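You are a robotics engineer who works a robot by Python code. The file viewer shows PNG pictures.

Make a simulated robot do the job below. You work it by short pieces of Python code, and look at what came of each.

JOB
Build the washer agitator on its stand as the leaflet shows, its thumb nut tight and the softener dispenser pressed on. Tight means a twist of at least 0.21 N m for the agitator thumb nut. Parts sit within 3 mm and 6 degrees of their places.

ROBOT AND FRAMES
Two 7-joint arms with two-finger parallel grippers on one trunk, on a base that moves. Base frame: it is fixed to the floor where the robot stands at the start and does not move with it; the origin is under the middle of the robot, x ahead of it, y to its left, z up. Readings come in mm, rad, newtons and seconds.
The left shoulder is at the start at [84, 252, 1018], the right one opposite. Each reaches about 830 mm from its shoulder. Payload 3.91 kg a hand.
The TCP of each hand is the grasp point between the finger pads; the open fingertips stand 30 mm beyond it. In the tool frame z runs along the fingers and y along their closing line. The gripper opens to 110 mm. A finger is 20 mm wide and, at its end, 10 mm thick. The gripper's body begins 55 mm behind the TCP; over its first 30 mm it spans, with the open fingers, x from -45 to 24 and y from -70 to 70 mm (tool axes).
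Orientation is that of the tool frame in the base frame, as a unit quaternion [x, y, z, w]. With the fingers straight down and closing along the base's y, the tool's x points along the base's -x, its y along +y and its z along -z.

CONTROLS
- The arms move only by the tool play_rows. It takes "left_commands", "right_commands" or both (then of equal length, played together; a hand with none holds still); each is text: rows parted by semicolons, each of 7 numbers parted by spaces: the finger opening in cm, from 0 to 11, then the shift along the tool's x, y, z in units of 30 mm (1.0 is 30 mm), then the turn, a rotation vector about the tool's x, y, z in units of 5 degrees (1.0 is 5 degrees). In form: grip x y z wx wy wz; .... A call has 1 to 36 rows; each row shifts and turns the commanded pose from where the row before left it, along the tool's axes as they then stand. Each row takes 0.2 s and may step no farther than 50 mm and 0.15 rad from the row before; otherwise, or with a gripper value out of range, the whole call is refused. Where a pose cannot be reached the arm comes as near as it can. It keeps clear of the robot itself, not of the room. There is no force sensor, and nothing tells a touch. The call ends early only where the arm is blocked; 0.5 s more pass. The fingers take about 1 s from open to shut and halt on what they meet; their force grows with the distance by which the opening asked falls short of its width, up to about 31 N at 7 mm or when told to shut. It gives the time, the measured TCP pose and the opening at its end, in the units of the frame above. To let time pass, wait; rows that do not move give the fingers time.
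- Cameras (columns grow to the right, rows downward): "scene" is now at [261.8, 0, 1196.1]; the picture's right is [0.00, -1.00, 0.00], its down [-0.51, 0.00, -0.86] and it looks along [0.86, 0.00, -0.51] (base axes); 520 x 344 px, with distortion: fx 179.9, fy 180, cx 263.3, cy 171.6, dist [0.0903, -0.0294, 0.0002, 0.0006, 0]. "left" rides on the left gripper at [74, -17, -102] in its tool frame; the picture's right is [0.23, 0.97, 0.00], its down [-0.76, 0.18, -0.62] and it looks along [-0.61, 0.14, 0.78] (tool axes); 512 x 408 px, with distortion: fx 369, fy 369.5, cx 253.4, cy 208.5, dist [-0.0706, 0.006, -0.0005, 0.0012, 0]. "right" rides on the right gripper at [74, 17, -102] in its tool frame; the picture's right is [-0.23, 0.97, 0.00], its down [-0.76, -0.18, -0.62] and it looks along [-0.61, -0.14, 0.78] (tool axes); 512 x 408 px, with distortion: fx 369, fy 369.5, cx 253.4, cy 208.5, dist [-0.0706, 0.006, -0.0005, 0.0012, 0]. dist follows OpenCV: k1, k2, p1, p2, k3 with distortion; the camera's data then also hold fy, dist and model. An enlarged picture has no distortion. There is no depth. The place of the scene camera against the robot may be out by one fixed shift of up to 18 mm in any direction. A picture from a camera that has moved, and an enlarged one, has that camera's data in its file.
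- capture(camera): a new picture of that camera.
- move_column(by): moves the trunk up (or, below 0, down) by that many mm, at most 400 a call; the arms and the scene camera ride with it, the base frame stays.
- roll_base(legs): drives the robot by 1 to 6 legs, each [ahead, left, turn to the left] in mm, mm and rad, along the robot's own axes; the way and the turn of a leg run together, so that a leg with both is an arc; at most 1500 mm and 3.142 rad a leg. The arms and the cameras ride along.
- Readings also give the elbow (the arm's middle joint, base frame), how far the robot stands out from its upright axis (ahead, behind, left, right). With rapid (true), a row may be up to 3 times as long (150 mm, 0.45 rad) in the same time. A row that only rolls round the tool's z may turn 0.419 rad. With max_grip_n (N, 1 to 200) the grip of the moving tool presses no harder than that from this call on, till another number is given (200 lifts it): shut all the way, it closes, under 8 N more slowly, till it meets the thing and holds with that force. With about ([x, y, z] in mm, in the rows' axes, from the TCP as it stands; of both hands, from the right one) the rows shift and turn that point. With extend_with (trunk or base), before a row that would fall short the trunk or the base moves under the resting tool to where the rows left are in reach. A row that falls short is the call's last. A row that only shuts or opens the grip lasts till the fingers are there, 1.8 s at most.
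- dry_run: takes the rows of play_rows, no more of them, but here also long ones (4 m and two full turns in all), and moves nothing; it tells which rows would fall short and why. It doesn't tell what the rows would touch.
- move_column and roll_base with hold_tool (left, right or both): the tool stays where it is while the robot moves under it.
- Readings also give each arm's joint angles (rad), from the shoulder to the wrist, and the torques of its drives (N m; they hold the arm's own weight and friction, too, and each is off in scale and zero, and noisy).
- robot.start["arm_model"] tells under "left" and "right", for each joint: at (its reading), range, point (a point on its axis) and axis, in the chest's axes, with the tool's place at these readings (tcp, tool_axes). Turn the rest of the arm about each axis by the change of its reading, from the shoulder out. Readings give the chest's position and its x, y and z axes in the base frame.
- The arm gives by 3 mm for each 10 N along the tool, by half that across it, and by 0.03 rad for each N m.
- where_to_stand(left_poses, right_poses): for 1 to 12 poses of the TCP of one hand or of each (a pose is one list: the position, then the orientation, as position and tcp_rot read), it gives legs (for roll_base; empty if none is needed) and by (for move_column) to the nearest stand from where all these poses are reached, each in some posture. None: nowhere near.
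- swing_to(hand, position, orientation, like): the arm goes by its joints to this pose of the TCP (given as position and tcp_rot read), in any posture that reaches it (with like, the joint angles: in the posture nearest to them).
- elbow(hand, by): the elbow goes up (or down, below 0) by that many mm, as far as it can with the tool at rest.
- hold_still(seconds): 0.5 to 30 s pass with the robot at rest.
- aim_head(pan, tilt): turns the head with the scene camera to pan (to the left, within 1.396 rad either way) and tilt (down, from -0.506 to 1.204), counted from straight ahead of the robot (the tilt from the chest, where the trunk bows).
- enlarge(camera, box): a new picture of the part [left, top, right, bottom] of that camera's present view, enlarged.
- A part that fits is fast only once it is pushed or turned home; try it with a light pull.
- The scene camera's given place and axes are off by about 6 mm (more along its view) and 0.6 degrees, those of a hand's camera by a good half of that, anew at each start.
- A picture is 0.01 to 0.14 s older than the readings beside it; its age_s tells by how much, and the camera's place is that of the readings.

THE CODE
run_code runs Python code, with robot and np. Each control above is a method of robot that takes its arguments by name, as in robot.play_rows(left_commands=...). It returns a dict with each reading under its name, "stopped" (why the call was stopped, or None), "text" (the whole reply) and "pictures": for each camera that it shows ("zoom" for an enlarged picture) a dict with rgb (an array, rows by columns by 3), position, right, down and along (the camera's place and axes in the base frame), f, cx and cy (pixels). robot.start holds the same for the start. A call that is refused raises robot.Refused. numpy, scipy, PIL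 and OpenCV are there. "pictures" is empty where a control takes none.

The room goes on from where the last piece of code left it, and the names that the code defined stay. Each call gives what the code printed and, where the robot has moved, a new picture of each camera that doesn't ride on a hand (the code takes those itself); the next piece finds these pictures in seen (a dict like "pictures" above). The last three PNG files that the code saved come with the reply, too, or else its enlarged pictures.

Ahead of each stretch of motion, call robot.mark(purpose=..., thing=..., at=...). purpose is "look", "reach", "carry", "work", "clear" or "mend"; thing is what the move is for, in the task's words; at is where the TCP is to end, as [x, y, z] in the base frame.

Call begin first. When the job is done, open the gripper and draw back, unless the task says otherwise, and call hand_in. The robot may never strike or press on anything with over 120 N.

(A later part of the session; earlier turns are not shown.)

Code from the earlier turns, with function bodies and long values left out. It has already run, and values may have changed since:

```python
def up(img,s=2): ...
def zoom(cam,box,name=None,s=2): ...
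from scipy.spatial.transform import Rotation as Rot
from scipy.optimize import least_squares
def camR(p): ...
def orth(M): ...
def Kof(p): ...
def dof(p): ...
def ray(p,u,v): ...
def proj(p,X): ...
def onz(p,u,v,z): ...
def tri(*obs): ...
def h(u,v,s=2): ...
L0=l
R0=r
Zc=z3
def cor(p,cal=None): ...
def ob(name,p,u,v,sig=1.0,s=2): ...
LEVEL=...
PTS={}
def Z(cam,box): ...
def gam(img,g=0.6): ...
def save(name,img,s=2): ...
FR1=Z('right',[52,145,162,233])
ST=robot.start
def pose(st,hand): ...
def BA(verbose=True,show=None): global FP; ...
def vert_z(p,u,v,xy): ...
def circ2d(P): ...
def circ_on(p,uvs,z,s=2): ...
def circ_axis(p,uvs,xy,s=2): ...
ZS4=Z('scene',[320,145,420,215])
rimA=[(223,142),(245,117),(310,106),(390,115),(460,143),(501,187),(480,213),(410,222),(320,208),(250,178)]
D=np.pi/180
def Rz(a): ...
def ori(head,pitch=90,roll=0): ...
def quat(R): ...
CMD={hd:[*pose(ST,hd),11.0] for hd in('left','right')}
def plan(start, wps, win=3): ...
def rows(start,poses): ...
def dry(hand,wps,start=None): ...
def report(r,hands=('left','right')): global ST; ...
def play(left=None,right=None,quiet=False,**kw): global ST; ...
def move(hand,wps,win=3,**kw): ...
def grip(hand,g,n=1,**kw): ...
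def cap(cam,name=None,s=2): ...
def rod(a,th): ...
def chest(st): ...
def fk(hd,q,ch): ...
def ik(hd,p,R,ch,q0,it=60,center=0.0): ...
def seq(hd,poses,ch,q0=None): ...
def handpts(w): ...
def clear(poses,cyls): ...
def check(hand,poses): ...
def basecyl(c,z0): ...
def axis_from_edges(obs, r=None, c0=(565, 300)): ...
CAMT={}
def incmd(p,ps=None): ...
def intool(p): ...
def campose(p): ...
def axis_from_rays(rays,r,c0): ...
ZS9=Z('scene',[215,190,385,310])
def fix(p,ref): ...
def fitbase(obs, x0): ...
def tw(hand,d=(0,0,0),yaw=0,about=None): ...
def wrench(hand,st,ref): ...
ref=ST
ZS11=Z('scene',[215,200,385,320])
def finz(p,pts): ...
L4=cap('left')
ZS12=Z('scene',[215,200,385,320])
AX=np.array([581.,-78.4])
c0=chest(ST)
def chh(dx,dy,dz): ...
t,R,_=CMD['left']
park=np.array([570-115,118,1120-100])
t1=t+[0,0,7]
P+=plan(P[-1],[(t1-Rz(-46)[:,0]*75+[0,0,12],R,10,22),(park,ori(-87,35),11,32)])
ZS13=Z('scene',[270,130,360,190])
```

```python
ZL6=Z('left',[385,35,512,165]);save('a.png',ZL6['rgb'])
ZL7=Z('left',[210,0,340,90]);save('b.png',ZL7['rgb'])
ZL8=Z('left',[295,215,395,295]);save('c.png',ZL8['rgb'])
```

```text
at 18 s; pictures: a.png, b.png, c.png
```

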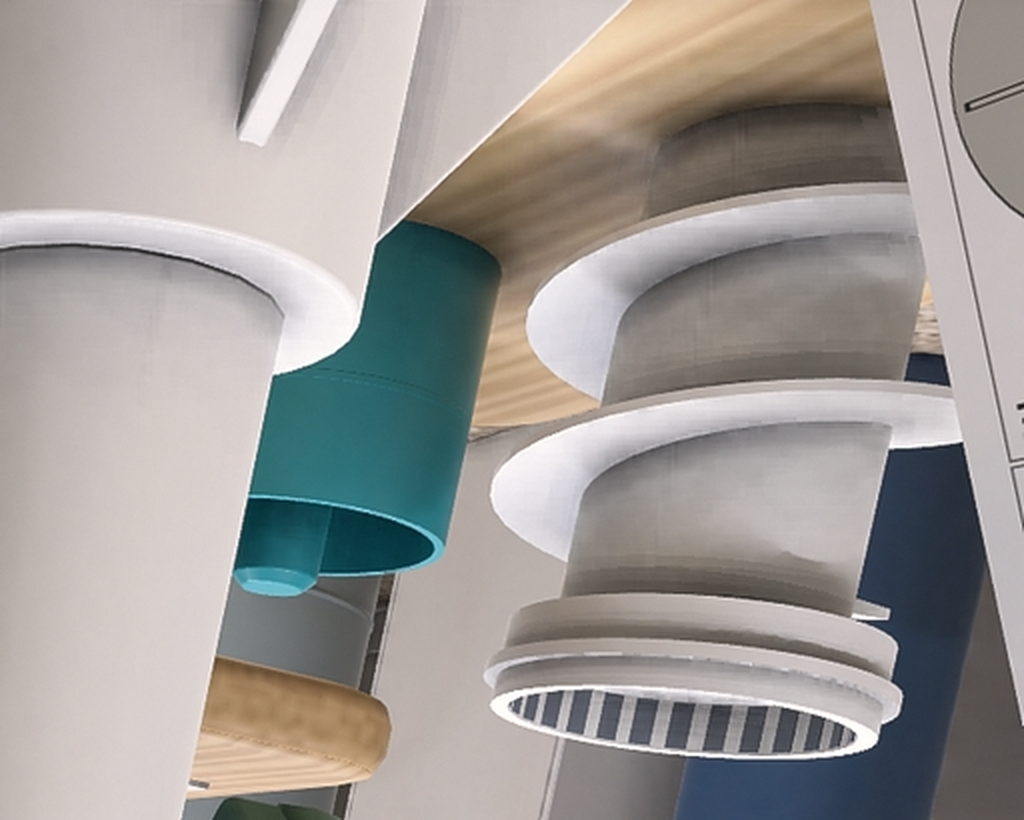

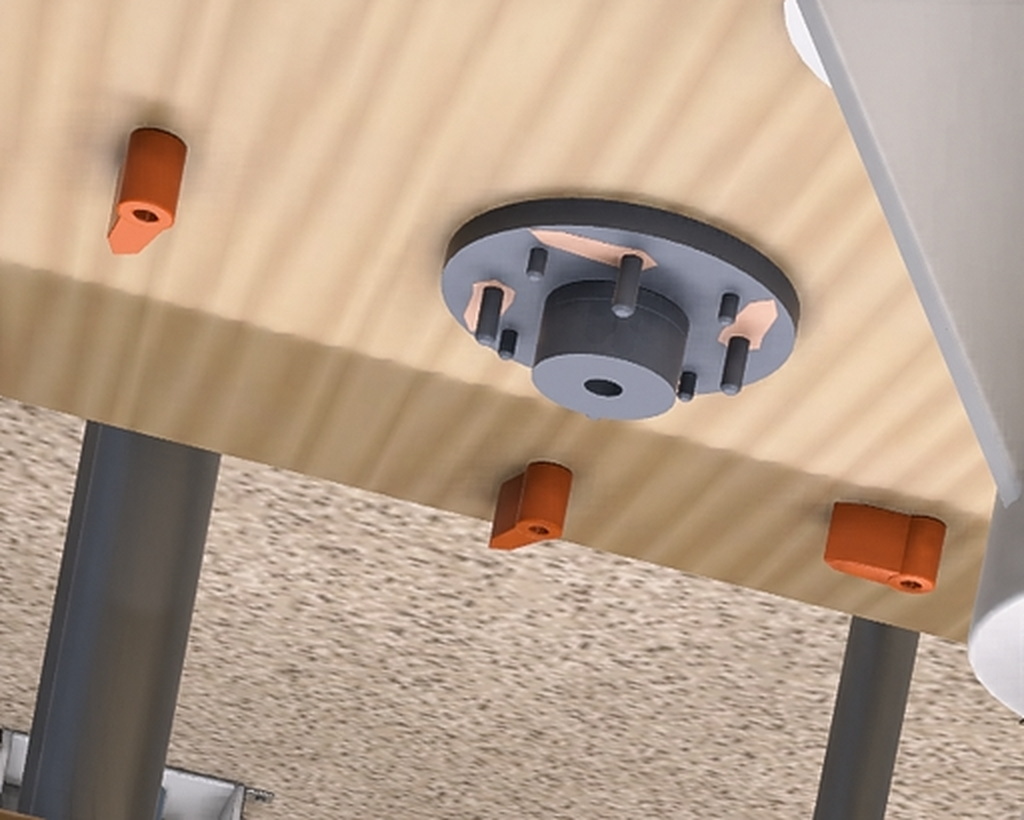

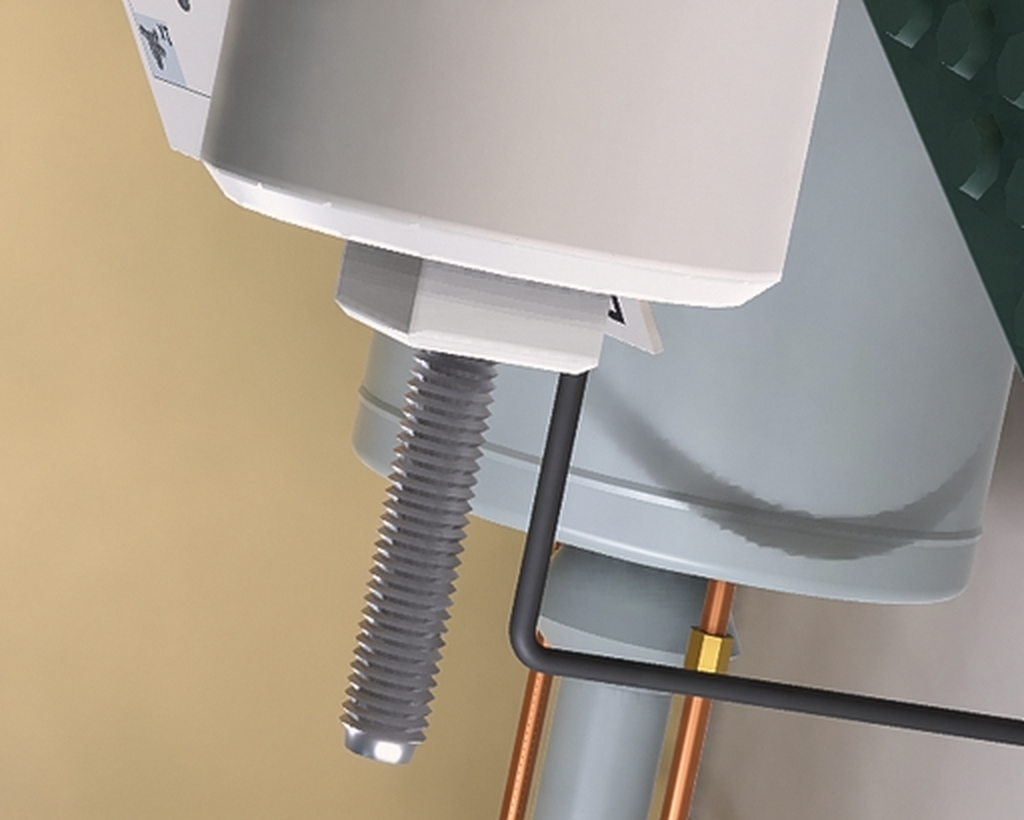

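```python
ob('cam',ZL7,603,386,1.5);ob('dog2',ZL7,145,214,1.5);ob('dog2',FR1,276,84,1.5,1.5);ob('dog4',ZL7,910,583,1.5);ob('dog4',Zc,735,122,1)
ob('keyNL',ZS13,435,265,2);ob('keyNL',ZL8,409,333,4)
ob('pinA',ZL7,622,310,1.5);ob('pinA',Zc,660,405,1.5)
ob('pinB',ZL7,731,387,1.5);ob('pinB',Zc,659,311,1.5)
ob('pinC',ZL7,486,337,1.5);ob('pinC',Zc,828,484,1.5)
LEVEL+=[('dog1','dog2'),('dog1','dog4'),('pinA','pinB'),('pinA','pinC')]
BA(show=['cam','dog1','dog2','dog4','keyNL','pinA','pinB','pinC','pegtop','FL','cover','nut','pegNL'])
print('dog3',onz(cor(ZL7),*h(539,529),PTS['dog1'][2]))
rimL=[(491,706),(520,688),(600,684),(700,688),(800,704),(860,722),(878,738),(850,753),(770,759),(660,753),(560,737),(510,721)]
for z in (872,876,880,884): print(z,circ_on(ZS4,rimA,z),circ_on(ZL6,rimL,z))
```

```text
cost 18.11334514057359 170
{'scene': array([ -0.73,  -0.52,  15.64,   4.25,  -4.04, -10.34,  11.71,   2.9 ,  -4.47]), 'left': array([ 2.53, -3.17, 11.35, -2.73, -0.75,  1.61]), 'right': array([ 3.27, -0.11, -0.52, -6.86, -1.07, -3.14])} [ 9.66  0.69 29.5 ]
[3.58 3.58 6.02 2.95 2.39 1.29 5.5  3.68 4.41 0.35 0.57 1.08 2.05 2.06 1.25 0.58 0.63 1.12 1.69 3.19 1.69 0.11 0.34 0.91]
fing [ 0.93 -1.19 -0.53 -0.4  -1.52  0.56  0.61  0.25  0.63 -1.33 -0.18 -0.31  0.38  1.08 -0.22 -0.47 -2.73 -0.28 -0.01 -1.27 -0.48  0.35]
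FL [650.29  -8.47 728.89] [1.71 0.97 2.33] [[-0.0, 0.2], [0.3, -0.1], [0.5, 0.1]]
cam [ 568.04 -424.23  742.6 ] [1.34 2.78 2.29] [[-0.6, 0.1], [-0.6, 0.1], [-0.3, 0.2]]
cover [ 601.92 -281.12  729.61] [2.71 2.37 3.78] [[-0.2, 0.8], [-0.0, 0.5]]
dog1 [627.14  92.43 736.02] [1.06 0.67 2.18] [[0.6, 0.4], [0.4, 0.3]]
dog2 [ 457.85 -417.05  735.97] [0.86 2.46 2.17] [[-0.9, 0.0], [0.2, 0.6]]
dog4 [ 677.68 -508.9   736.02] [1.81 3.16 2.2 ] [[0.6, 0.7], [-0.0, 0.6]]
keyNL [ 574.9   -69.82 1052.62] [1.15 1.17 0.97] [[0.2, 0.6], [0.5, 1.3]]
nut [718.46  99.37 739.07] [3.44 0.84 4.09] [[-0.1, 0.2], [-0.1, 0.1]]
pegNL [572.82 -69.27 749.93] [1.07 0.92 1.86] [[-0.2, 0.2], [-0.1, -0.6], [-0.2, -0.4]]
pegtop [582.29 -78.94 789.81] [1.06 0.91 1.71] [[0.1, 0.1], [0.2, 0.4], [0.4, 0.6]]
pinA [ 563.6  -396.09  736.88] [1.27 2.84 2.28] [[0.2, -0.8], [0.6, -0.4]]
pinB [ 596.78 -419.72  736.87] [1.44 2.97 2.29] [[-0.3, -0.1], [-0.1, -0.5]]
pinC [ 539.58 -429.16  736.85] [1.23 3.   2.29] [[-0.9, -0.1], [-0.2, -0.9]]
dog3 [ 581.04 -538.75  736.02]
872 (array([ 909.78, -326.74]), np.float64(49.39200282713793), np.float64(0.525061291828694)) (array([ 918.03, -348.47]), np.float64(51.639978722049186), np.float64(0.9628459502561121))
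876 (array([ 901.8 , -322.51]), np.float64(48.759084986193), np.float64(0.5183330637721513)) (array([ 904.63, -332.3 ]), np.float64(50.20110246749982), np.float64(0.9360175857040037))
880 (array([ 893.82, -318.28]), np.float64(48.12616714522213), np.float64(0.5116048357156048)) (array([ 891.23, -316.14]), np.float64(48.76222621293589), np.float64(0.9091892211519123))
884 (array([ 885.84, -314.04]), np.float64(47.493249304274514), np.float64(0.5048766076590452)) (array([ 877.83, -299.97]), np.float64(47.323349958383105), np.float64(0.8823608565998102))
at 18 s; pictures: none, as the robot has not moved
```

```python
robot.mark(purpose='reach',thing='auger',at=[880,-316,872])
old=ST
r=robot.move_column(by=100);print(r['text'])
r=robot.roll_base(legs=[[115,0,0]]);print(r['text'])
ST=r
S2=cap('scene');L6=cap('left','a.png');R3=cap('right','b.png')
print(S2['position'],S2['along'],campose(L6),campose(R3))
```

```text
clock: 20.1
left_position: [456.8, 119.6, 1119.1]
left_tcp_rot: [0.61, 0.644, -0.318, 0.333]
left_gripper_width: 109.7
left_joint angles: [1.642, 0.756, -0.625, 2.0, 1.888, -1.377, -0.337]
left_joint torques: [14.41, 2.53, 7.04, 1.37, 0.32, 0.98, 0.23]
left_elbow: [311.0, 467.7, 1032.6]
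right_position: [330.9, -158.7, 1166.0]
right_tcp_rot: [0.0, 1.0, 0.0, -0.001]
right_gripper_width: 109.9
right_joint angles: [2.365, 0.644, -1.042, 2.112, -0.951, 2.009, -1.466]
right_joint torques: [9.19, -2.56, 4.56, -3.93, 0.18, 0.19, 0.0]
right_elbow: [333.7, -431.5, 1212.4]
trunk travel left (down, up): [-378.0, 136.0]
robot x, y, heading: [1.4, -0.4, -0.003]
stands out: [526.0, 298.0, 548.0, 506.0]
chest position: [50.7, -0.4, 1125.0]
chest axes: [[0.8773, 0.0, -0.48], [0.0, 1.0, 0.0], [0.48, 0.0, 0.8773]]
head pan, tilt: [0.0, 0.532]
clock: 21.9
left_position: [571.1, 116.9, 1119.7]
left_tcp_rot: [0.611, 0.644, -0.318, 0.333]
left_gripper_width: 109.7
left_joint angles: [1.646, 0.756, -0.625, 2.0, 1.89, -1.377, -0.337]
left_joint torques: [13.99, 1.95, 7.21, 1.07, 0.23, 0.87, 0.18]
left_elbow: [426.8, 466.8, 1028.1]
right_position: [444.2, -159.3, 1167.4]
right_tcp_rot: [0.001, 1.0, -0.001, 0.0]
right_gripper_width: 109.9
right_joint angles: [2.367, 0.642, -1.04, 2.112, -0.951, 2.011, -1.466]
right_joint torques: [9.09, -1.54, 3.91, -3.72, 0.13, 0.05, 0.06]
right_elbow: [450.0, -432.9, 1210.4]
trunk travel left (down, up): [-379.0, 136.0]
robot x, y, heading: [112.4, -2.5, 0.004]
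stands out: [525.0, 299.0, 548.0, 506.0]
chest position: [165.8, -0.1, 1124.0]
chest axes: [[0.8776, -0.0013, -0.4794], [0.0014, 1.0, 0.0], [0.4794, -0.0007, 0.8776]]
head pan, tilt: [0.0, 0.531]
[ 349.    -0.4 1298.6] [ 0.86 -0.   -0.51] (array([ 571.52,  117.1 , 1117.96]), array([[-0.03,  1.  ,  0.04],
       [ 0.57,  0.05, -0.82],
       [-0.82, -0.  , -0.57]])) (array([ 444.41, -158.79, 1166.07]), array([[-1.,  0.,  0.],
       [ 0.,  1., -0.],
       [-0., -0., -1.]]))
at 22 s; pictures: scene, a.png, b.png
```

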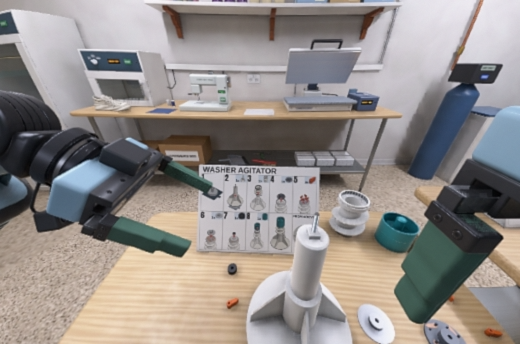

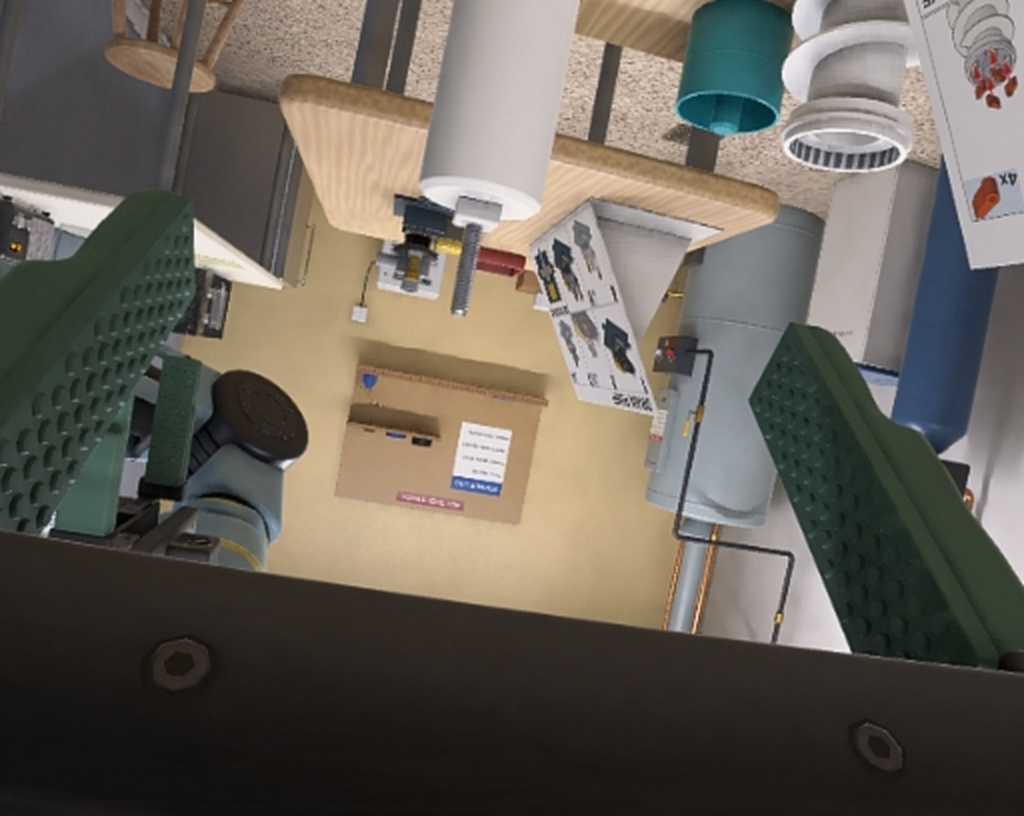

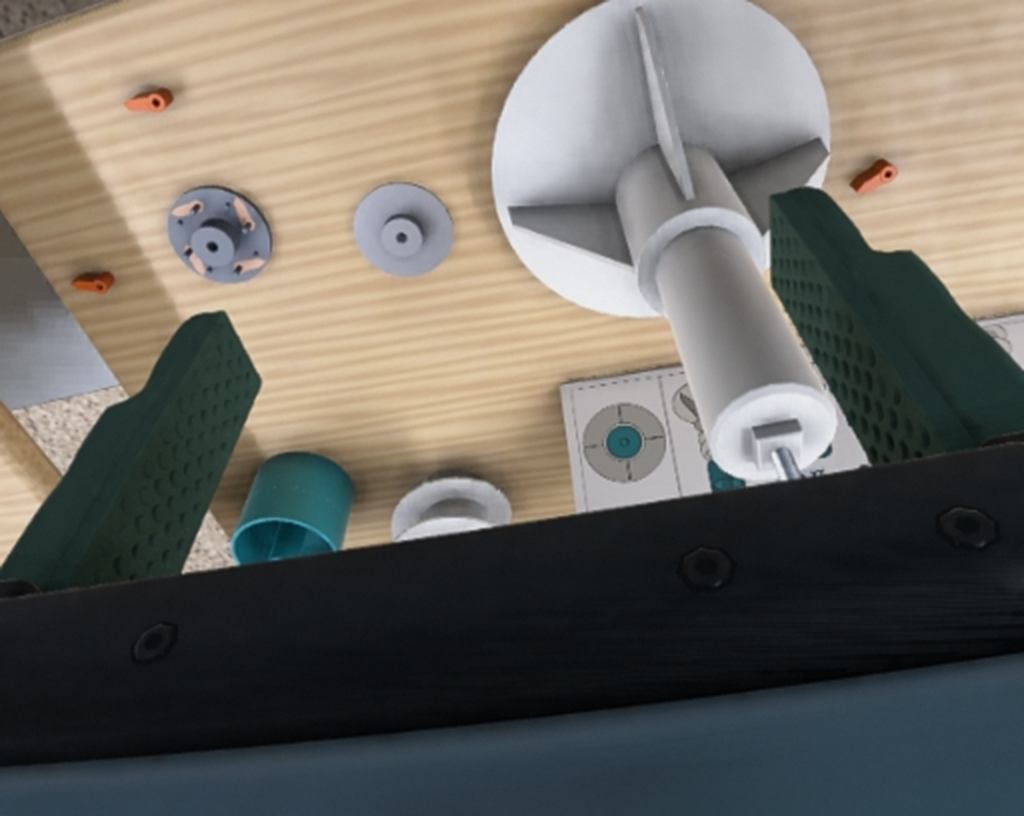

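```python
def upd_camt():
    for hand,p in(('left',L0),('right',R0)):
        t,R=pose(robot.start,hand);q=cor(p);CAMT[hand]=(R.T@(q['position']-t),R.T@orth(camR(q)))
upd_camt()
def sync(hand,p):
    t,R=campose(p);t2,R2=pose(ST,hand);CMD[hand]=[(t+t2)/2,orth(R+R2),CMD[hand][2]];print(hand,t,t2,Rot.from_matrix(R@R2.T).as_rotvec()/D)
sync('left',L6);sync('right',R3)
ZL9=Z('left',[330,0,470,112]);save('a.png',ZL9['rgb'])
ZS14=Z('scene',[318,180,428,256]);save('b.png',ZS14['rgb'])
ZL10=Z('left',[180,70,300,166]);save('c.png',ZL10['rgb'])
ZS15=Z('scene',[275,200,355,255])
```

```text
left [ 571.39  117.24 1118.07] [ 571.1  116.9 1119.7] [-0.18 -0.07  0.01]
right [ 444.4  -158.86 1166.27] [ 444.2 -159.3 1167.4] [ 0.01  0.05 -0.06]
at 22 s; pictures: a.png, b.png, c.png
```

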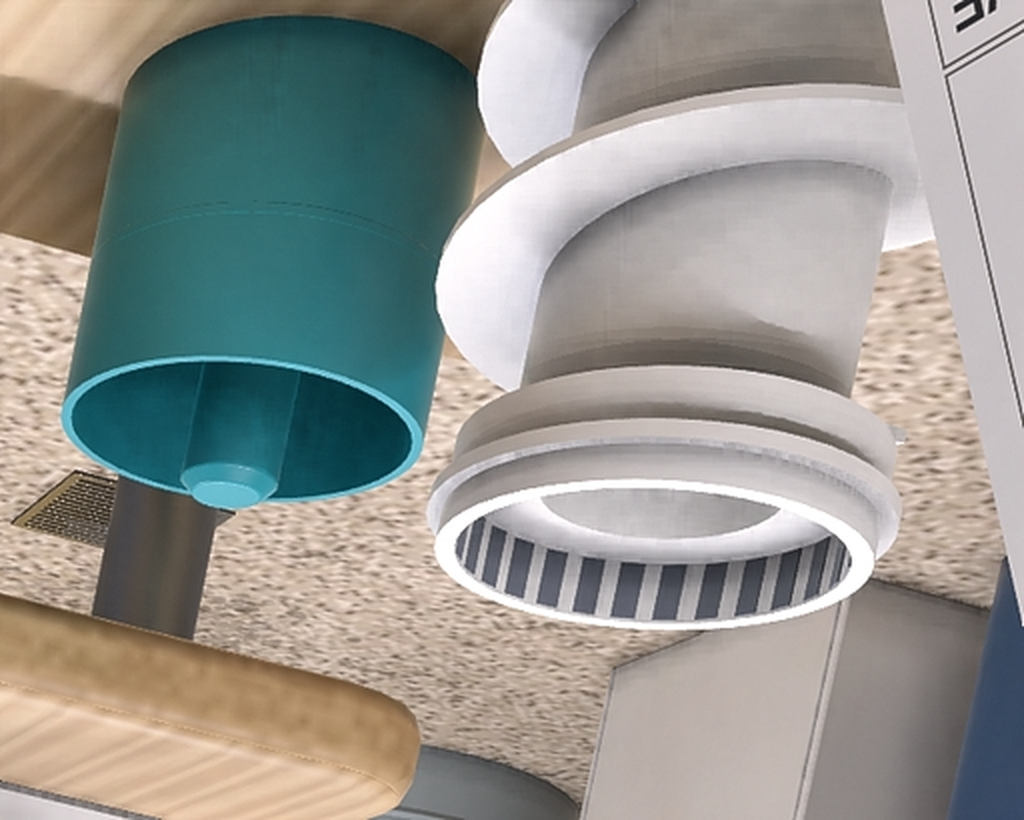

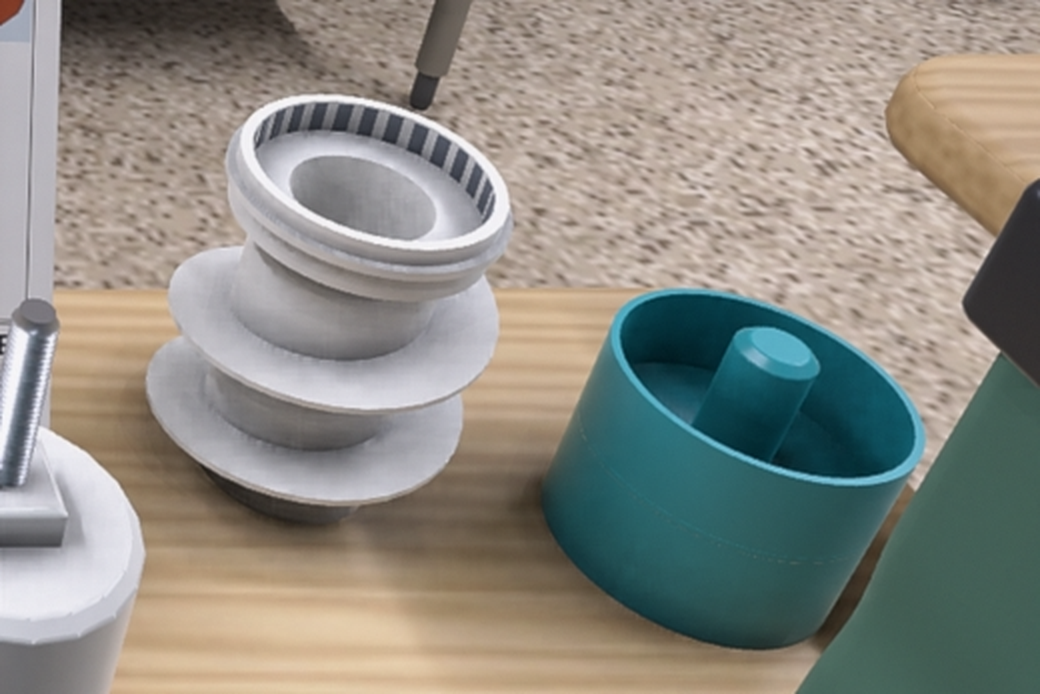

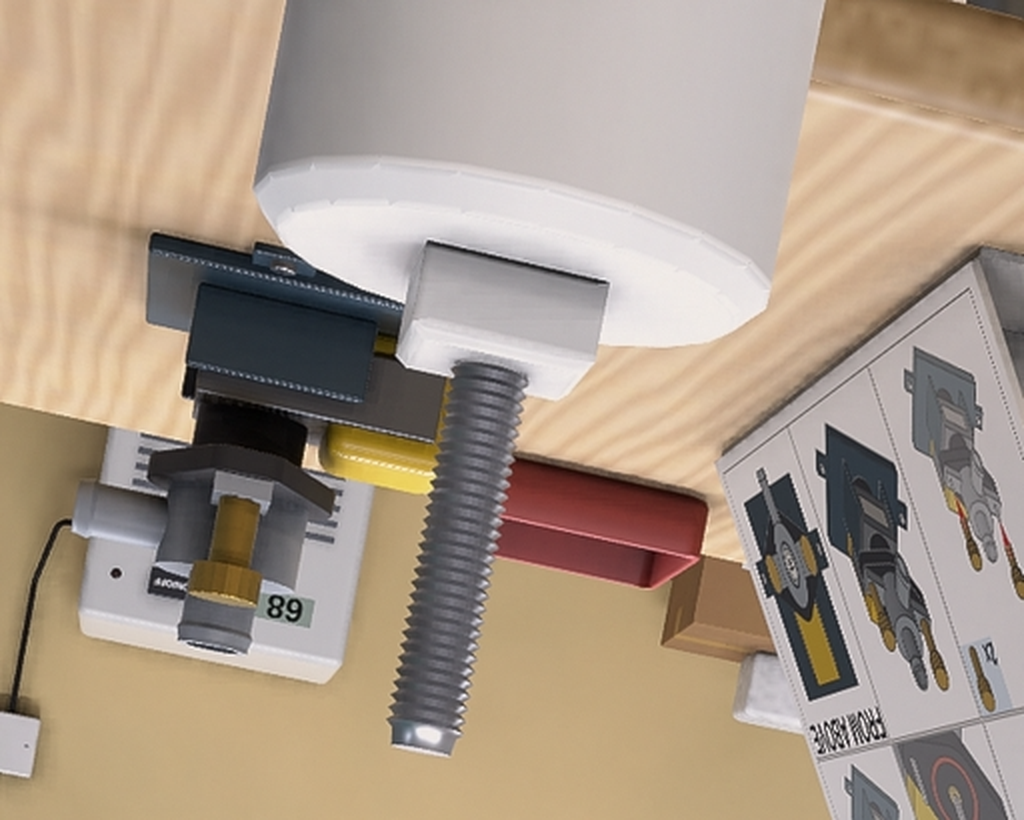

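```python
def fitcirc(obs,x0,fix={}):
    # obs: list of (pic(corrected),[(u,v)..]); level circle x,y,z,r
    def un(y):
        x=np.array(x0,float);k=[i for i in range(4) if i not in fix];x[k]=y
        for i,v in fix.items():x[i]=v
        return x
    def f(y):
        x=un(y);a=np.linspace(0,2*np.pi,721);C=np.c_[x[0]+x[3]*np.cos(a),x[1]+x[3]*np.sin(a),np.full(721,x[2])];r=[]
        for p,uv in obs:
            U=proj(p,C)
            for u_,v_ in uv:
                q=np.array(h(u_,v_));i=np.argmin(((U[:-1]-q)**2).sum(1));tg=U[i+1]-U[i-1 if i else -2];tg/=np.linalg.norm(tg);d=q-U[i];r.append(d[0]*tg[1]-d[1]*tg[0])
        return np.array(r)
    s=least_squares(f,[x0[i] for i in range(4) if i not in fix],diff_step=1e-5);return un(s.x),round(float(np.sqrt(np.mean(s.fun**2))),2)
rA=[(434,548),(460,508),(530,485),(630,478),(740,489),(830,518),(874,563),(840,603),(760,625),(660,629),(560,615),(470,585)]
rB=[(240,138),(262,106),(320,95),(400,107),(470,147),(508,205),(490,240),(420,251),(340,234),(270,192)]
x,e=fitcirc([(cor(ZL9),rA),(cor(ZS14),rB)],[892,-317,880,48]);print('rim',x,e);AUG=x[:2]
F={0:AUG[0],1:AUG[1]}
print('rim L',fitcirc([(cor(ZL9),rA)],[892,-317,880,48],{2:x[2]}),'rim S',fitcirc([(cor(ZS14),rB)],[892,-317,880,48],{2:x[2]}))
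print('bead bottom',fitcirc([(cor(ZL9),[(428,505),(460,462),(540,432),(650,419),(760,430),(850,461),(897,505)])],[892,-317,868,51],F))
print('head bottom',fitcirc([(cor(ZL9),[(459,428),(500,394),(580,371),(680,365),(780,377),(860,405),(894,440)])],[892,-317,858,48],F))
print('bore',fitcirc([(cor(ZS14),[(290,182),(310,159),(350,156),(400,174),(436,215),(425,236)])],[892,-317,866,27],F))
print('floor',fitcirc([(cor(ZS14),[(256,150),(285,133),(340,131),(400,146),(455,180),(482,218)])],[892,-317,866,43],F))
fe=tri((cor(ZL9),*h(905,438)),(cor(ZL6),*h(889,615)));print('flight end',fe)
for p,uv in((ZL9,(905,438)),(ZL6,(889,615))):
    o,d=ray(cor(p),*h(*uv));a=d[:2]@d[:2];b=(o[:2]-AUG)@d[:2];c=(o[:2]-AUG)@(o[:2]-AUG)-62**2;X=o+d*(-b+np.sqrt(b*b-a*c))/a;print(X,np.arctan2(X[1]-AUG[1],X[0]-AUG[0])/D)
dA=[(62,418),(90,378),(160,358),(250,357),(340,376),(405,410),(422,448),(390,485),(310,503),(150,487),(85,455)]
dB=[(610,340),(630,302),(685,288),(770,301),(860,348),(915,410),(923,452),(890,481),(830,486),(740,465),(660,416),(620,372)]
x,e=fitcirc([(cor(ZL9),dA),(cor(ZS14),dB)],[845,-464,812,51.5]);print('disp rim',x,e);DSP=x[:2]
print('disp post',tri((cor(ZL9),*h(228,494)),(cor(ZS14),*h(778,346))))
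print('stud top',tri((cor(ZL10),*h(421,750)),(cor(ZS14),*h(36,316))))
print('key',[onz(cor(ZL10),*h(*uv),1046) for uv in((427,241),(607,282))],[vert_z(cor(ZL10),*h(*uv),xy) for uv,xy in(((427,241),[573.5,-70]),((410,318),[573.5,-70]))])
```

```text
rim [ 893.64 -318.09  879.74   48.13] 1.02
rim L (array([ 893.78, -318.13,  879.74,   48.06]), 1.2) rim S (array([ 893.3 , -317.99,  879.74,   48.24]), 0.68)
bead bottom (array([ 893.64, -318.09,  868.62,   50.96]), 0.97)
head bottom (array([ 893.64, -318.09,  854.83,   47.79]), 0.35)
bore (array([ 893.64, -318.09,  864.78,   26.68]), 0.36)
floor (array([ 893.64, -318.09,  866.01,   42.6 ]), 0.25)
flight end (array([ 956.08, -320.58,  834.76]), [0.08, 0.08])
[ 955.61 -319.83  835.06] -1.6146357947851566
[ 955.6  -320.17  834.96] -1.9294433957980426
disp rim [ 849.99 -466.95  813.09   51.77] 1.2
disp post (array([ 851.52, -468.52,  829.44]), [0.45, 0.45])
stud top (array([ 583.47,  -78.5 , 1091.56]), [0.35, 0.35])
key [array([ 574.25,  -65.83, 1046.  ]), array([ 591.62,  -65.22, 1046.  ])] [(np.float64(1045.0633279208957), np.float64(1.0706687081528827)), (np.float64(1052.4838599885986), np.float64(0.8012145046513708))]
at 22 s; pictures: none, as the robot has not moved
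```

```python
AX=np.array([583.,-78.7])
HA=-10;u=Rz(HA)[:,0]
gA=np.r_[AUG,870.5]-5*u
pre=gA-88*u+[0,0,28]
P1=plan(CMD['right'],[([545,-255,1120],ori(0,70),11,38),(pre-60*u+[0,0,45],ori(HA,36),11,42),(pre,ori(HA,32),11,25)])
P2=plan(P1[-1],[(gA,ori(HA,30),11,16)])
cy=basecyl(AX,749.7)+[(*AUG,51,855,880),(*AUG,62,730,836),(*DSP,52,721,813),(*DSP,14,721,830)]
print(len(P1),clear(P1+P2,cy));check('right',P1+P2)
q=seq('right',[(pre,ori(HA,32)),(gA,ori(HA,30)),(gA+[-30,0,140],ori(HA,30)),([700,-200,1240],ori(45,30)),([582,-83,1252],ori(83,30)),([582,-83,1049],ori(83,30)),([572,-170,1075],ori(83,30))],chest(ST))
```

```text
16 [120, 104, 92, 89, 94, 91, 88, 94, 97, 103, 95, 88, 74, 53, 39, 34, 31, 23, 13, 7, 4, 4, 4, 4]
model: worst err 0.0 margins [0.15 0.19 0.22 0.26 0.31 0.32 0.32 0.34 0.37 0.42 0.41 0.28 0.21 0.17 0.14 0.13 0.13 0.13 0.13 0.14 0.15 0.16 0.17 0.17] q [ 2.01  0.6  -1.95  1.18 -2.69  0.67 -1.56] elbow [ 472.12 -416.86 1084.17]
every row is in reach
[ 802. -302.  898.] err 0.0 worst 0.0 margin 0.12 [ 1.98  0.83 -1.78  1.67 -2.74  0.97 -1.61] elb [ 428. -478. 1085.]
[ 889. -317.  870.] err 0.0 worst 0.0 margin 0.17 [ 1.99  0.6  -1.93  1.18 -2.69  0.68 -1.58] elb [ 471. -418. 1082.]
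[ 859. -317. 1010.] err 0.0 worst 0.0 margin 0.41 [ 2.24  0.75 -1.86  1.47 -2.45  0.88 -1.81] elb [ 443. -459. 1150.]
[ 700. -200. 1240.] err 11.4 worst 11.4 margin 0.00 [ 2.33  0.94 -1.24  1.73 -1.41  1.03 -3.  ] elb [ 393. -503. 1180.]
[ 582.  -83. 1252.] err 61.5 worst 61.5 margin 0.00 [ 1.81  0.29 -0.29  1.8  -1.5   1.75 -3.  ] elb [ 500. -341. 1060.]
[ 582.  -83. 1049.] err 143.1 worst 143.1 margin 0.00 [ 1.31  0.54 -0.45  2.07 -1.57  1.39 -3.  ] elb [ 412. -414.  932.]
[ 572. -170. 1075.] err 156.2 worst 156.2 margin 0.00 [ 1.21  0.37  0.01  2.06 -1.54  1.85 -3.  ] elb [ 409. -372.  899.]
at 22 s; pictures: scene
```

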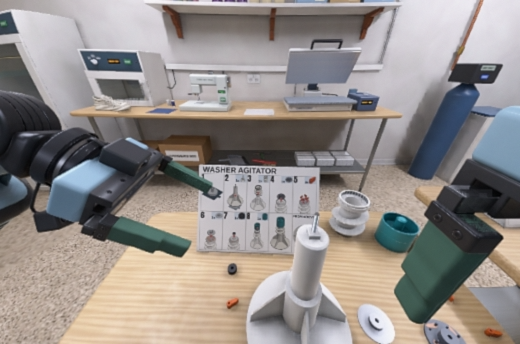

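```python
for HA,pit in((0,30),(8,30),(8,40),(14,40)):
    u=Rz(HA)[:,0];gA=np.r_[AUG,870.5]-5*u;pre=gA-88*u+[0,0,28];H2=HA+3;u2=Rz(H2)[:,0];pl=np.r_[AX,1049]-5*u2;print('--',HA,pit)
    q=seq('right',[(pre,ori(HA,pit)),(gA,ori(HA,pit)),(gA+[-30,0,140],ori(HA,pit)),([700,-200,1240],ori(HA,pit)),(pl+[0,0,203],ori(H2,pit)),(pl,ori(H2,pit)),(pl-50*u2+[0,0,70],ori(H2,pit))],chest(ST))
```

```text
-- 0 30
[ 801. -318.  898.] err 0.0 worst 0.0 margin 0.10 [ 1.83  0.94 -1.59  1.67 -2.76  0.77 -1.84] elb [ 398. -502. 1060.]
[ 889. -318.  870.] err 0.0 worst 0.0 margin 0.22 [ 1.78  0.68 -1.54  1.18 -2.64  0.56 -2.03] elb [ 449. -439. 1037.]
[ 859. -318. 1010.] err 0.0 worst 0.0 margin 0.47 [ 2.06  0.83 -1.58  1.47 -2.39  0.79 -2.14] elb [ 430. -477. 1112.]
[ 700. -200. 1240.] err 0.0 worst 0.0 margin 0.50 [ 2.46  0.77 -1.36  1.91 -2.09  1.48 -2.03] elb [ 421. -462. 1219.]
[ 578.  -79. 1252.] err 0.0 worst 0.0 margin 0.29 [ 2.65  0.51 -1.34  2.12 -1.93  1.72 -1.64] elb [ 435. -389. 1286.]
[ 578.  -79. 1049.] err 0.0 worst 0.0 margin 0.10 [ 2.45  0.48 -1.8   2.41 -2.38  1.63 -1.21] elb [ 472. -380. 1223.]
[ 528.  -82. 1119.] err 0.0 worst 0.0 margin 0.02 [ 2.63  0.49 -1.62  2.49 -2.07  1.7  -1.2 ] elb [ 445. -381. 1276.]
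-- 8 30
[ 802. -331.  898.] err 0.0 worst 0.0 margin 0.24 [ 1.77  0.99 -1.51  1.63 -2.63  0.59 -2.08] elb [ 382. -514. 1054.]
[ 889. -319.  870.] err 0.0 worst 0.0 margin 0.43 [ 1.77  0.71 -1.5   1.15 -2.43  0.43 -2.33] elb [ 443. -446. 1035.]
[ 859. -319. 1010.] err 0.0 worst 0.0 margin 0.63 [ 2.05  0.86 -1.57  1.44 -2.23  0.66 -2.37] elb [ 422. -485. 1110.]
[ 700. -200. 1240.] err 0.0 worst 0.0 margin 0.53 [ 2.44  0.82 -1.33  1.91 -2.02  1.37 -2.16] elb [ 412. -476. 1210.]
[ 578.  -80. 1252.] err 0.0 worst 0.0 margin 0.36 [ 2.57  0.57 -1.26  2.15 -1.94  1.64 -1.78] elb [ 439. -407. 1264.]
[ 578.  -80. 1049.] err 0.0 worst 0.0 margin 0.06 [ 2.33  0.59 -1.7   2.45 -2.46  1.55 -1.4 ] elb [ 467. -413. 1187.]
[ 529.  -89. 1119.] err 18.3 worst 18.3 margin 0.00 [ 2.53  0.61 -1.54  2.51 -2.14  1.62 -1.38] elb [ 442. -419. 1244.]
-- 8 40
[ 802. -331.  898.] err 0.0 worst 0.0 margin 0.58 [ 1.9   0.95 -1.6   1.58 -2.29  0.69 -2.31] elb [ 396. -506. 1076.]
[ 889. -319.  870.] err 0.0 worst 0.0 margin 0.45 [ 1.94  0.66 -1.74  1.07 -2.    0.5  -2.55] elb [ 461. -432. 1073.]
[ 859. -319. 1010.] err 0.0 worst 0.0 margin 0.46 [ 2.21  0.8  -1.74  1.34 -1.91  0.74 -2.54] elb [ 435. -470. 1144.]
[ 700. -200. 1240.] err 0.0 worst 0.0 margin 0.45 [ 2.52  0.77 -1.38  1.78 -1.83  1.44 -2.24] elb [ 415. -462. 1232.]
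[ 578.  -80. 1252.] err 0.0 worst 0.0 margin 0.35 [ 2.61  0.54 -1.27  2.03 -1.75  1.66 -1.84] elb [ 436. -400. 1275.]
[ 578.  -80. 1049.] err 0.0 worst 0.0 margin 0.14 [ 2.34  0.59 -1.62  2.37 -2.21  1.51 -1.5 ] elb [ 465. -414. 1191.]
[ 529.  -89. 1119.] err 0.0 worst 0.0 margin 0.06 [ 2.52  0.62 -1.47  2.45 -1.93  1.59 -1.48] elb [ 442. -421. 1242.]
-- 14 40
[ 803. -341.  898.] err 0.0 worst 0.0 margin 0.44 [ 1.9   0.98 -1.6   1.53 -2.1   0.59 -2.56] elb [ 391. -511. 1077.]
[ 889. -319.  870.] err 0.0 worst 0.0 margin 0.16 [ 1.99  0.65 -1.85  1.03 -1.69  0.4  -2.84] elb [ 463. -432. 1084.]
[ 859. -319. 1010.] err 0.0 worst 0.0 margin 0.26 [ 2.26  0.8  -1.84  1.31 -1.71  0.65 -2.74] elb [ 432. -471. 1155.]
[ 700. -200. 1240.] err 0.0 worst 0.0 margin 0.44 [ 2.53  0.8  -1.4   1.78 -1.76  1.35 -2.35] elb [ 408. -470. 1231.]
[ 578.  -80. 1252.] err 0.0 worst 0.0 margin 0.40 [ 2.56  0.58 -1.22  2.04 -1.74  1.61 -1.95] elb [ 437. -411. 1263.]
[ 578.  -80. 1049.] err 0.0 worst 0.0 margin 0.13 [ 2.27  0.65 -1.55  2.39 -2.23  1.46 -1.64] elb [ 460. -431. 1171.]
[ 530.  -95. 1119.] err 0.0 worst 0.0 margin 0.05 [ 2.45  0.69 -1.41  2.47 -1.94  1.53 -1.63] elb [ 436. -442. 1221.]
at 22 s; pictures: none, as the robot has not moved
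```

```python
HA=4;u=Rz(HA)[:,0]
gA=np.r_[AUG,870.3]-1*u
pre=gA-72*u+[0,0,52]
P1=plan(CMD['right'],[([560,-265,1120],ori(0,72),11,38),(pre-55*u+[0,0,45],ori(HA,44),11,42),(pre,ori(HA,42),11,25)])
P2=plan(P1[-1],[(gA,ori(HA,42),11,16)])
print(len(P1),clear(P1+P2,cy));check('right',P1+P2)
robot.mark(purpose='reach',thing='auger',at=gA.tolist())
r=play(right=P1)
R4=cap('right','a.png');print(campose(R4)[0])
ZR4=Z('right',[130,30,380,230]);save('b.png',ZR4['rgb'])
```

```text
16 [120, 104, 91, 88, 97, 104, 105, 117, 131, 144, 131, 99, 74, 52, 37, 32, 29, 21, 11, 6, 4, 4, 4, 4]
model: worst err 0.0 margins [0.15 0.19 0.22 0.24 0.28 0.35 0.43 0.46 0.51 0.57 0.65 0.71 0.67 0.65 0.64 0.64 0.64 0.65 0.67 0.65 0.62 0.58 0.54 0.53] q [ 1.95  0.62 -1.73  1.04 -2.03  0.57 -2.47] elbow [ 467.8  -422.05 1073.68]
every row is in reach
right pos [ 821.6 -320.6  919.4] err [ 0.79  2.58 -2.9 ] rot err(deg) [0.03 0.05 0.16] w 109.9 
  q [1.939, 0.876, -1.573, 1.508, -2.236, 0.798, -2.309] 
  tau [13.48, 0.84, 7.41, 1.86, -0.23, -0.46, 0.06] elbow [420.1, -489.9, 1083.1]
t 25.4 chest [167.6, 0.7, 1123.9] base [112.7, -2.5, 0.004]
[ 821.45 -321.09  917.79]
at 25 s; pictures: scene, a.png, b.png
```

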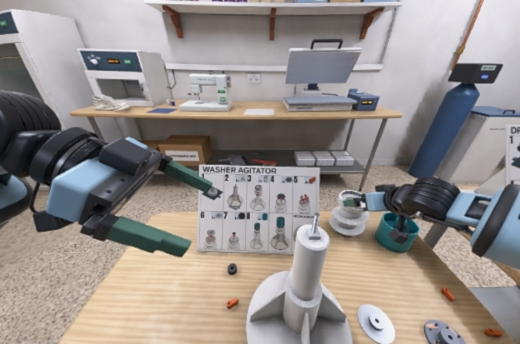

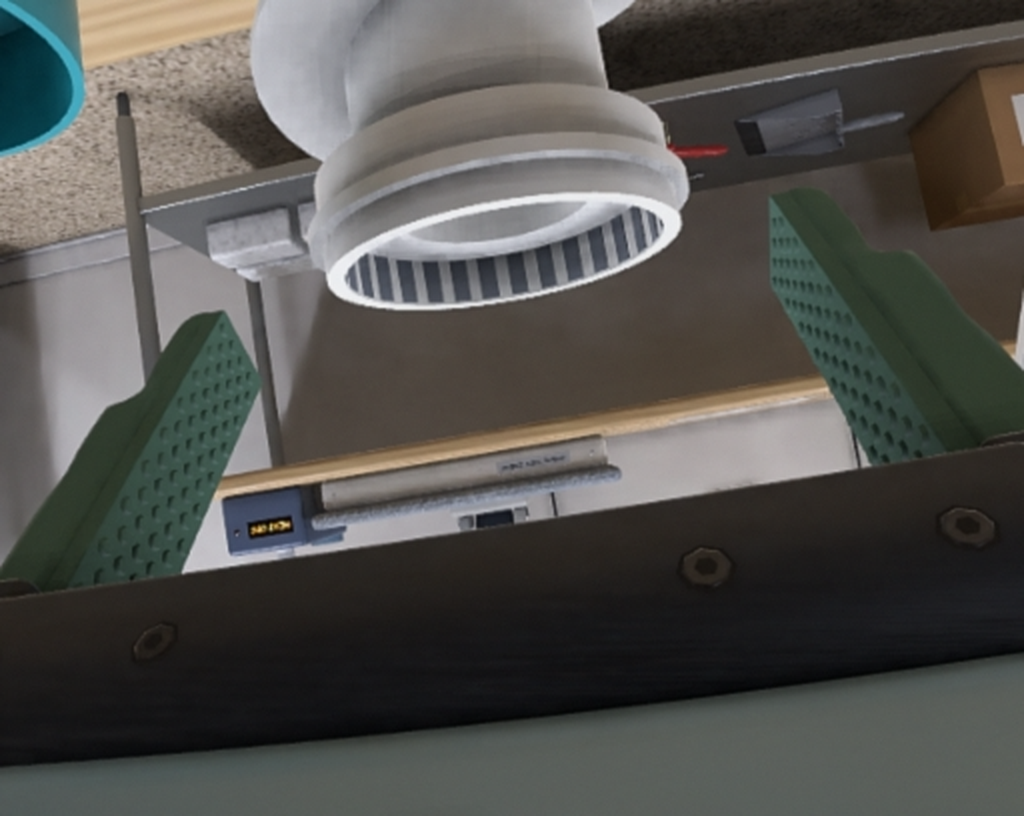

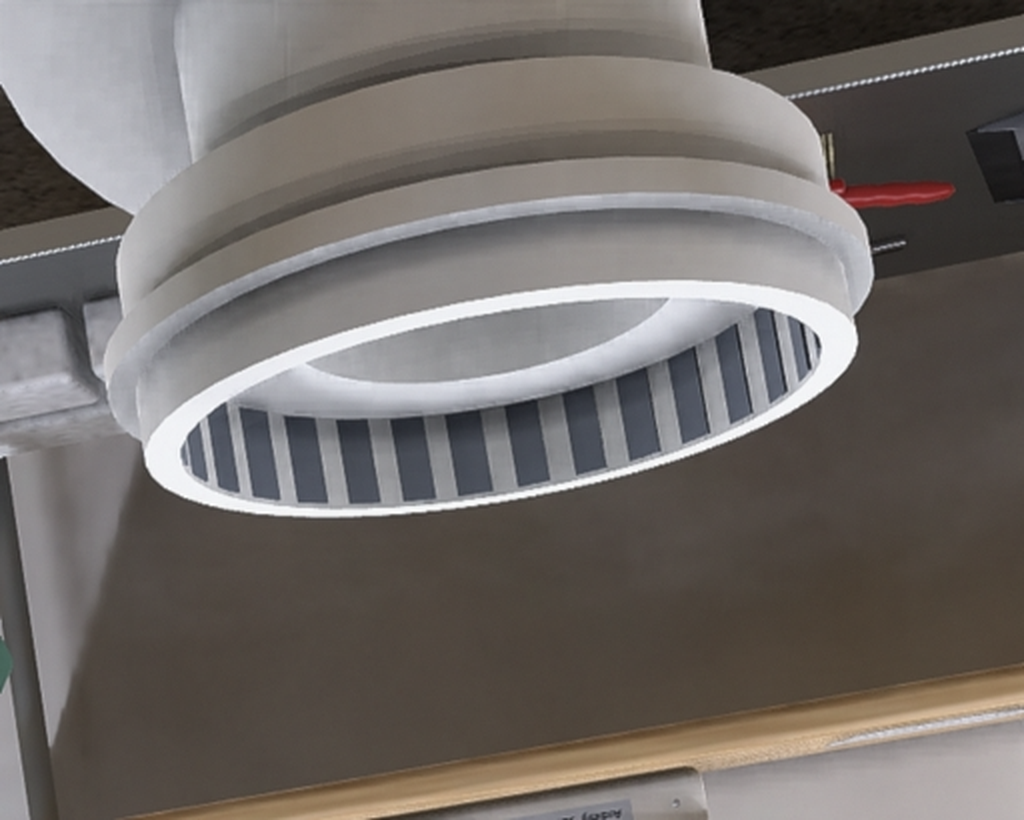

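```python
rC=[(146,458),(170,417),(250,370),(370,322),(500,293),(640,280),(760,289),(835,312),(858,343),(835,385),(750,434),(620,478),(480,508),(340,518),(220,508),(165,487)]
print(fitcirc([(cor(ZR4),rC)],[893,-318,880,48],{3:48.0}))
xa,e=fitcirc([(incmd(ZR4),rC)],[893,-318,880,48],{3:48.0});print(xa,e)
F={0:xa[0],1:xa[1]}
print('bead bottom',fitcirc([(incmd(ZR4),[(106,360),(150,300),(260,240),(400,190),(560,160),(700,156),(800,176),(860,215)])],[*xa[:2],868,51],F))
print('bead top',fitcirc([(incmd(ZR4),[(108,385),(160,325),(270,268),(410,221),(570,195),(710,195),(810,216),(866,255)])],[*xa[:2],872,51],F))
print('rim inner',fitcirc([(incmd(ZR4),[(180,452),(215,410),(310,362),(450,320),(600,299),(720,301),(800,320),(821,345),(790,390),(680,443),(520,486),(360,503),(240,497)])],[*xa[:2],880,43],F))
```

```text
(array([ 893.59, -317.8 ,  877.79,   48.  ]), 1.11)
[ 892.81 -320.1   882.43   48.  ] 1.12
bead bottom (array([ 892.81, -320.1 ,  870.42,   51.36]), 1.8)
bead top (array([ 892.81, -320.1 ,  874.07,   51.11]), 1.04)
rim inner (array([ 892.81, -320.1 ,  881.94,   43.01]), 1.19)
at 25 s; pictures: none, as the robot has not moved
```

```python
gA=np.r_[xa[:2],872.8]-1*u
r=move('right',[(gA,ori(HA,42),11,16)])
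R5=cap('right');print(campose(R5)[0])
r=grip('right',0)
R5=cap('right','a.png');print(campose(R5)[0])
ZS16=Z('scene',[318,175,428,251]);save('b.png',ZS16['rgb'])
ZL11=Z('left',[350,10,490,122]);save('c.png',ZL11['rgb'])
```

```text
right pos [ 893.8 -318.4  873.6] err [1.99 1.77 0.8 ] rot err(deg) [ 0.14 -0.05  0.2 ] w 109.9 
  q [1.88, 0.632, -1.576, 1.047, -2.089, 0.628, -2.538] 
  tau [15.81, 1.2, 5.48, 0.71, -0.13, -0.65, -0.02] elbow [463.0, -424.4, 1060.2]
t 27.5 chest [167.5, 0.6, 1124.0] base [112.7, -2.5, 0.004]
[ 894.19 -317.58  873.36]
right pos [ 894.  -318.3  873.5] err [2.19 1.87 0.7 ] rot err(deg) [ 0.04 -0.2   0.16] w 102.7 
  q [1.88, 0.632, -1.578, 1.045, -2.091, 0.628, -2.538] 
  tau [15.79, 1.4, 5.87, 0.74, -0.09, -0.48, 0.02] elbow [463.0, -424.4, 1060.2]
t 28.4 chest [167.6, 0.7, 1123.9] base [112.7, -2.5, 0.004]
[ 894.39 -317.4   873.22]
at 28 s; pictures: scene, a.png, b.png, c.png
```

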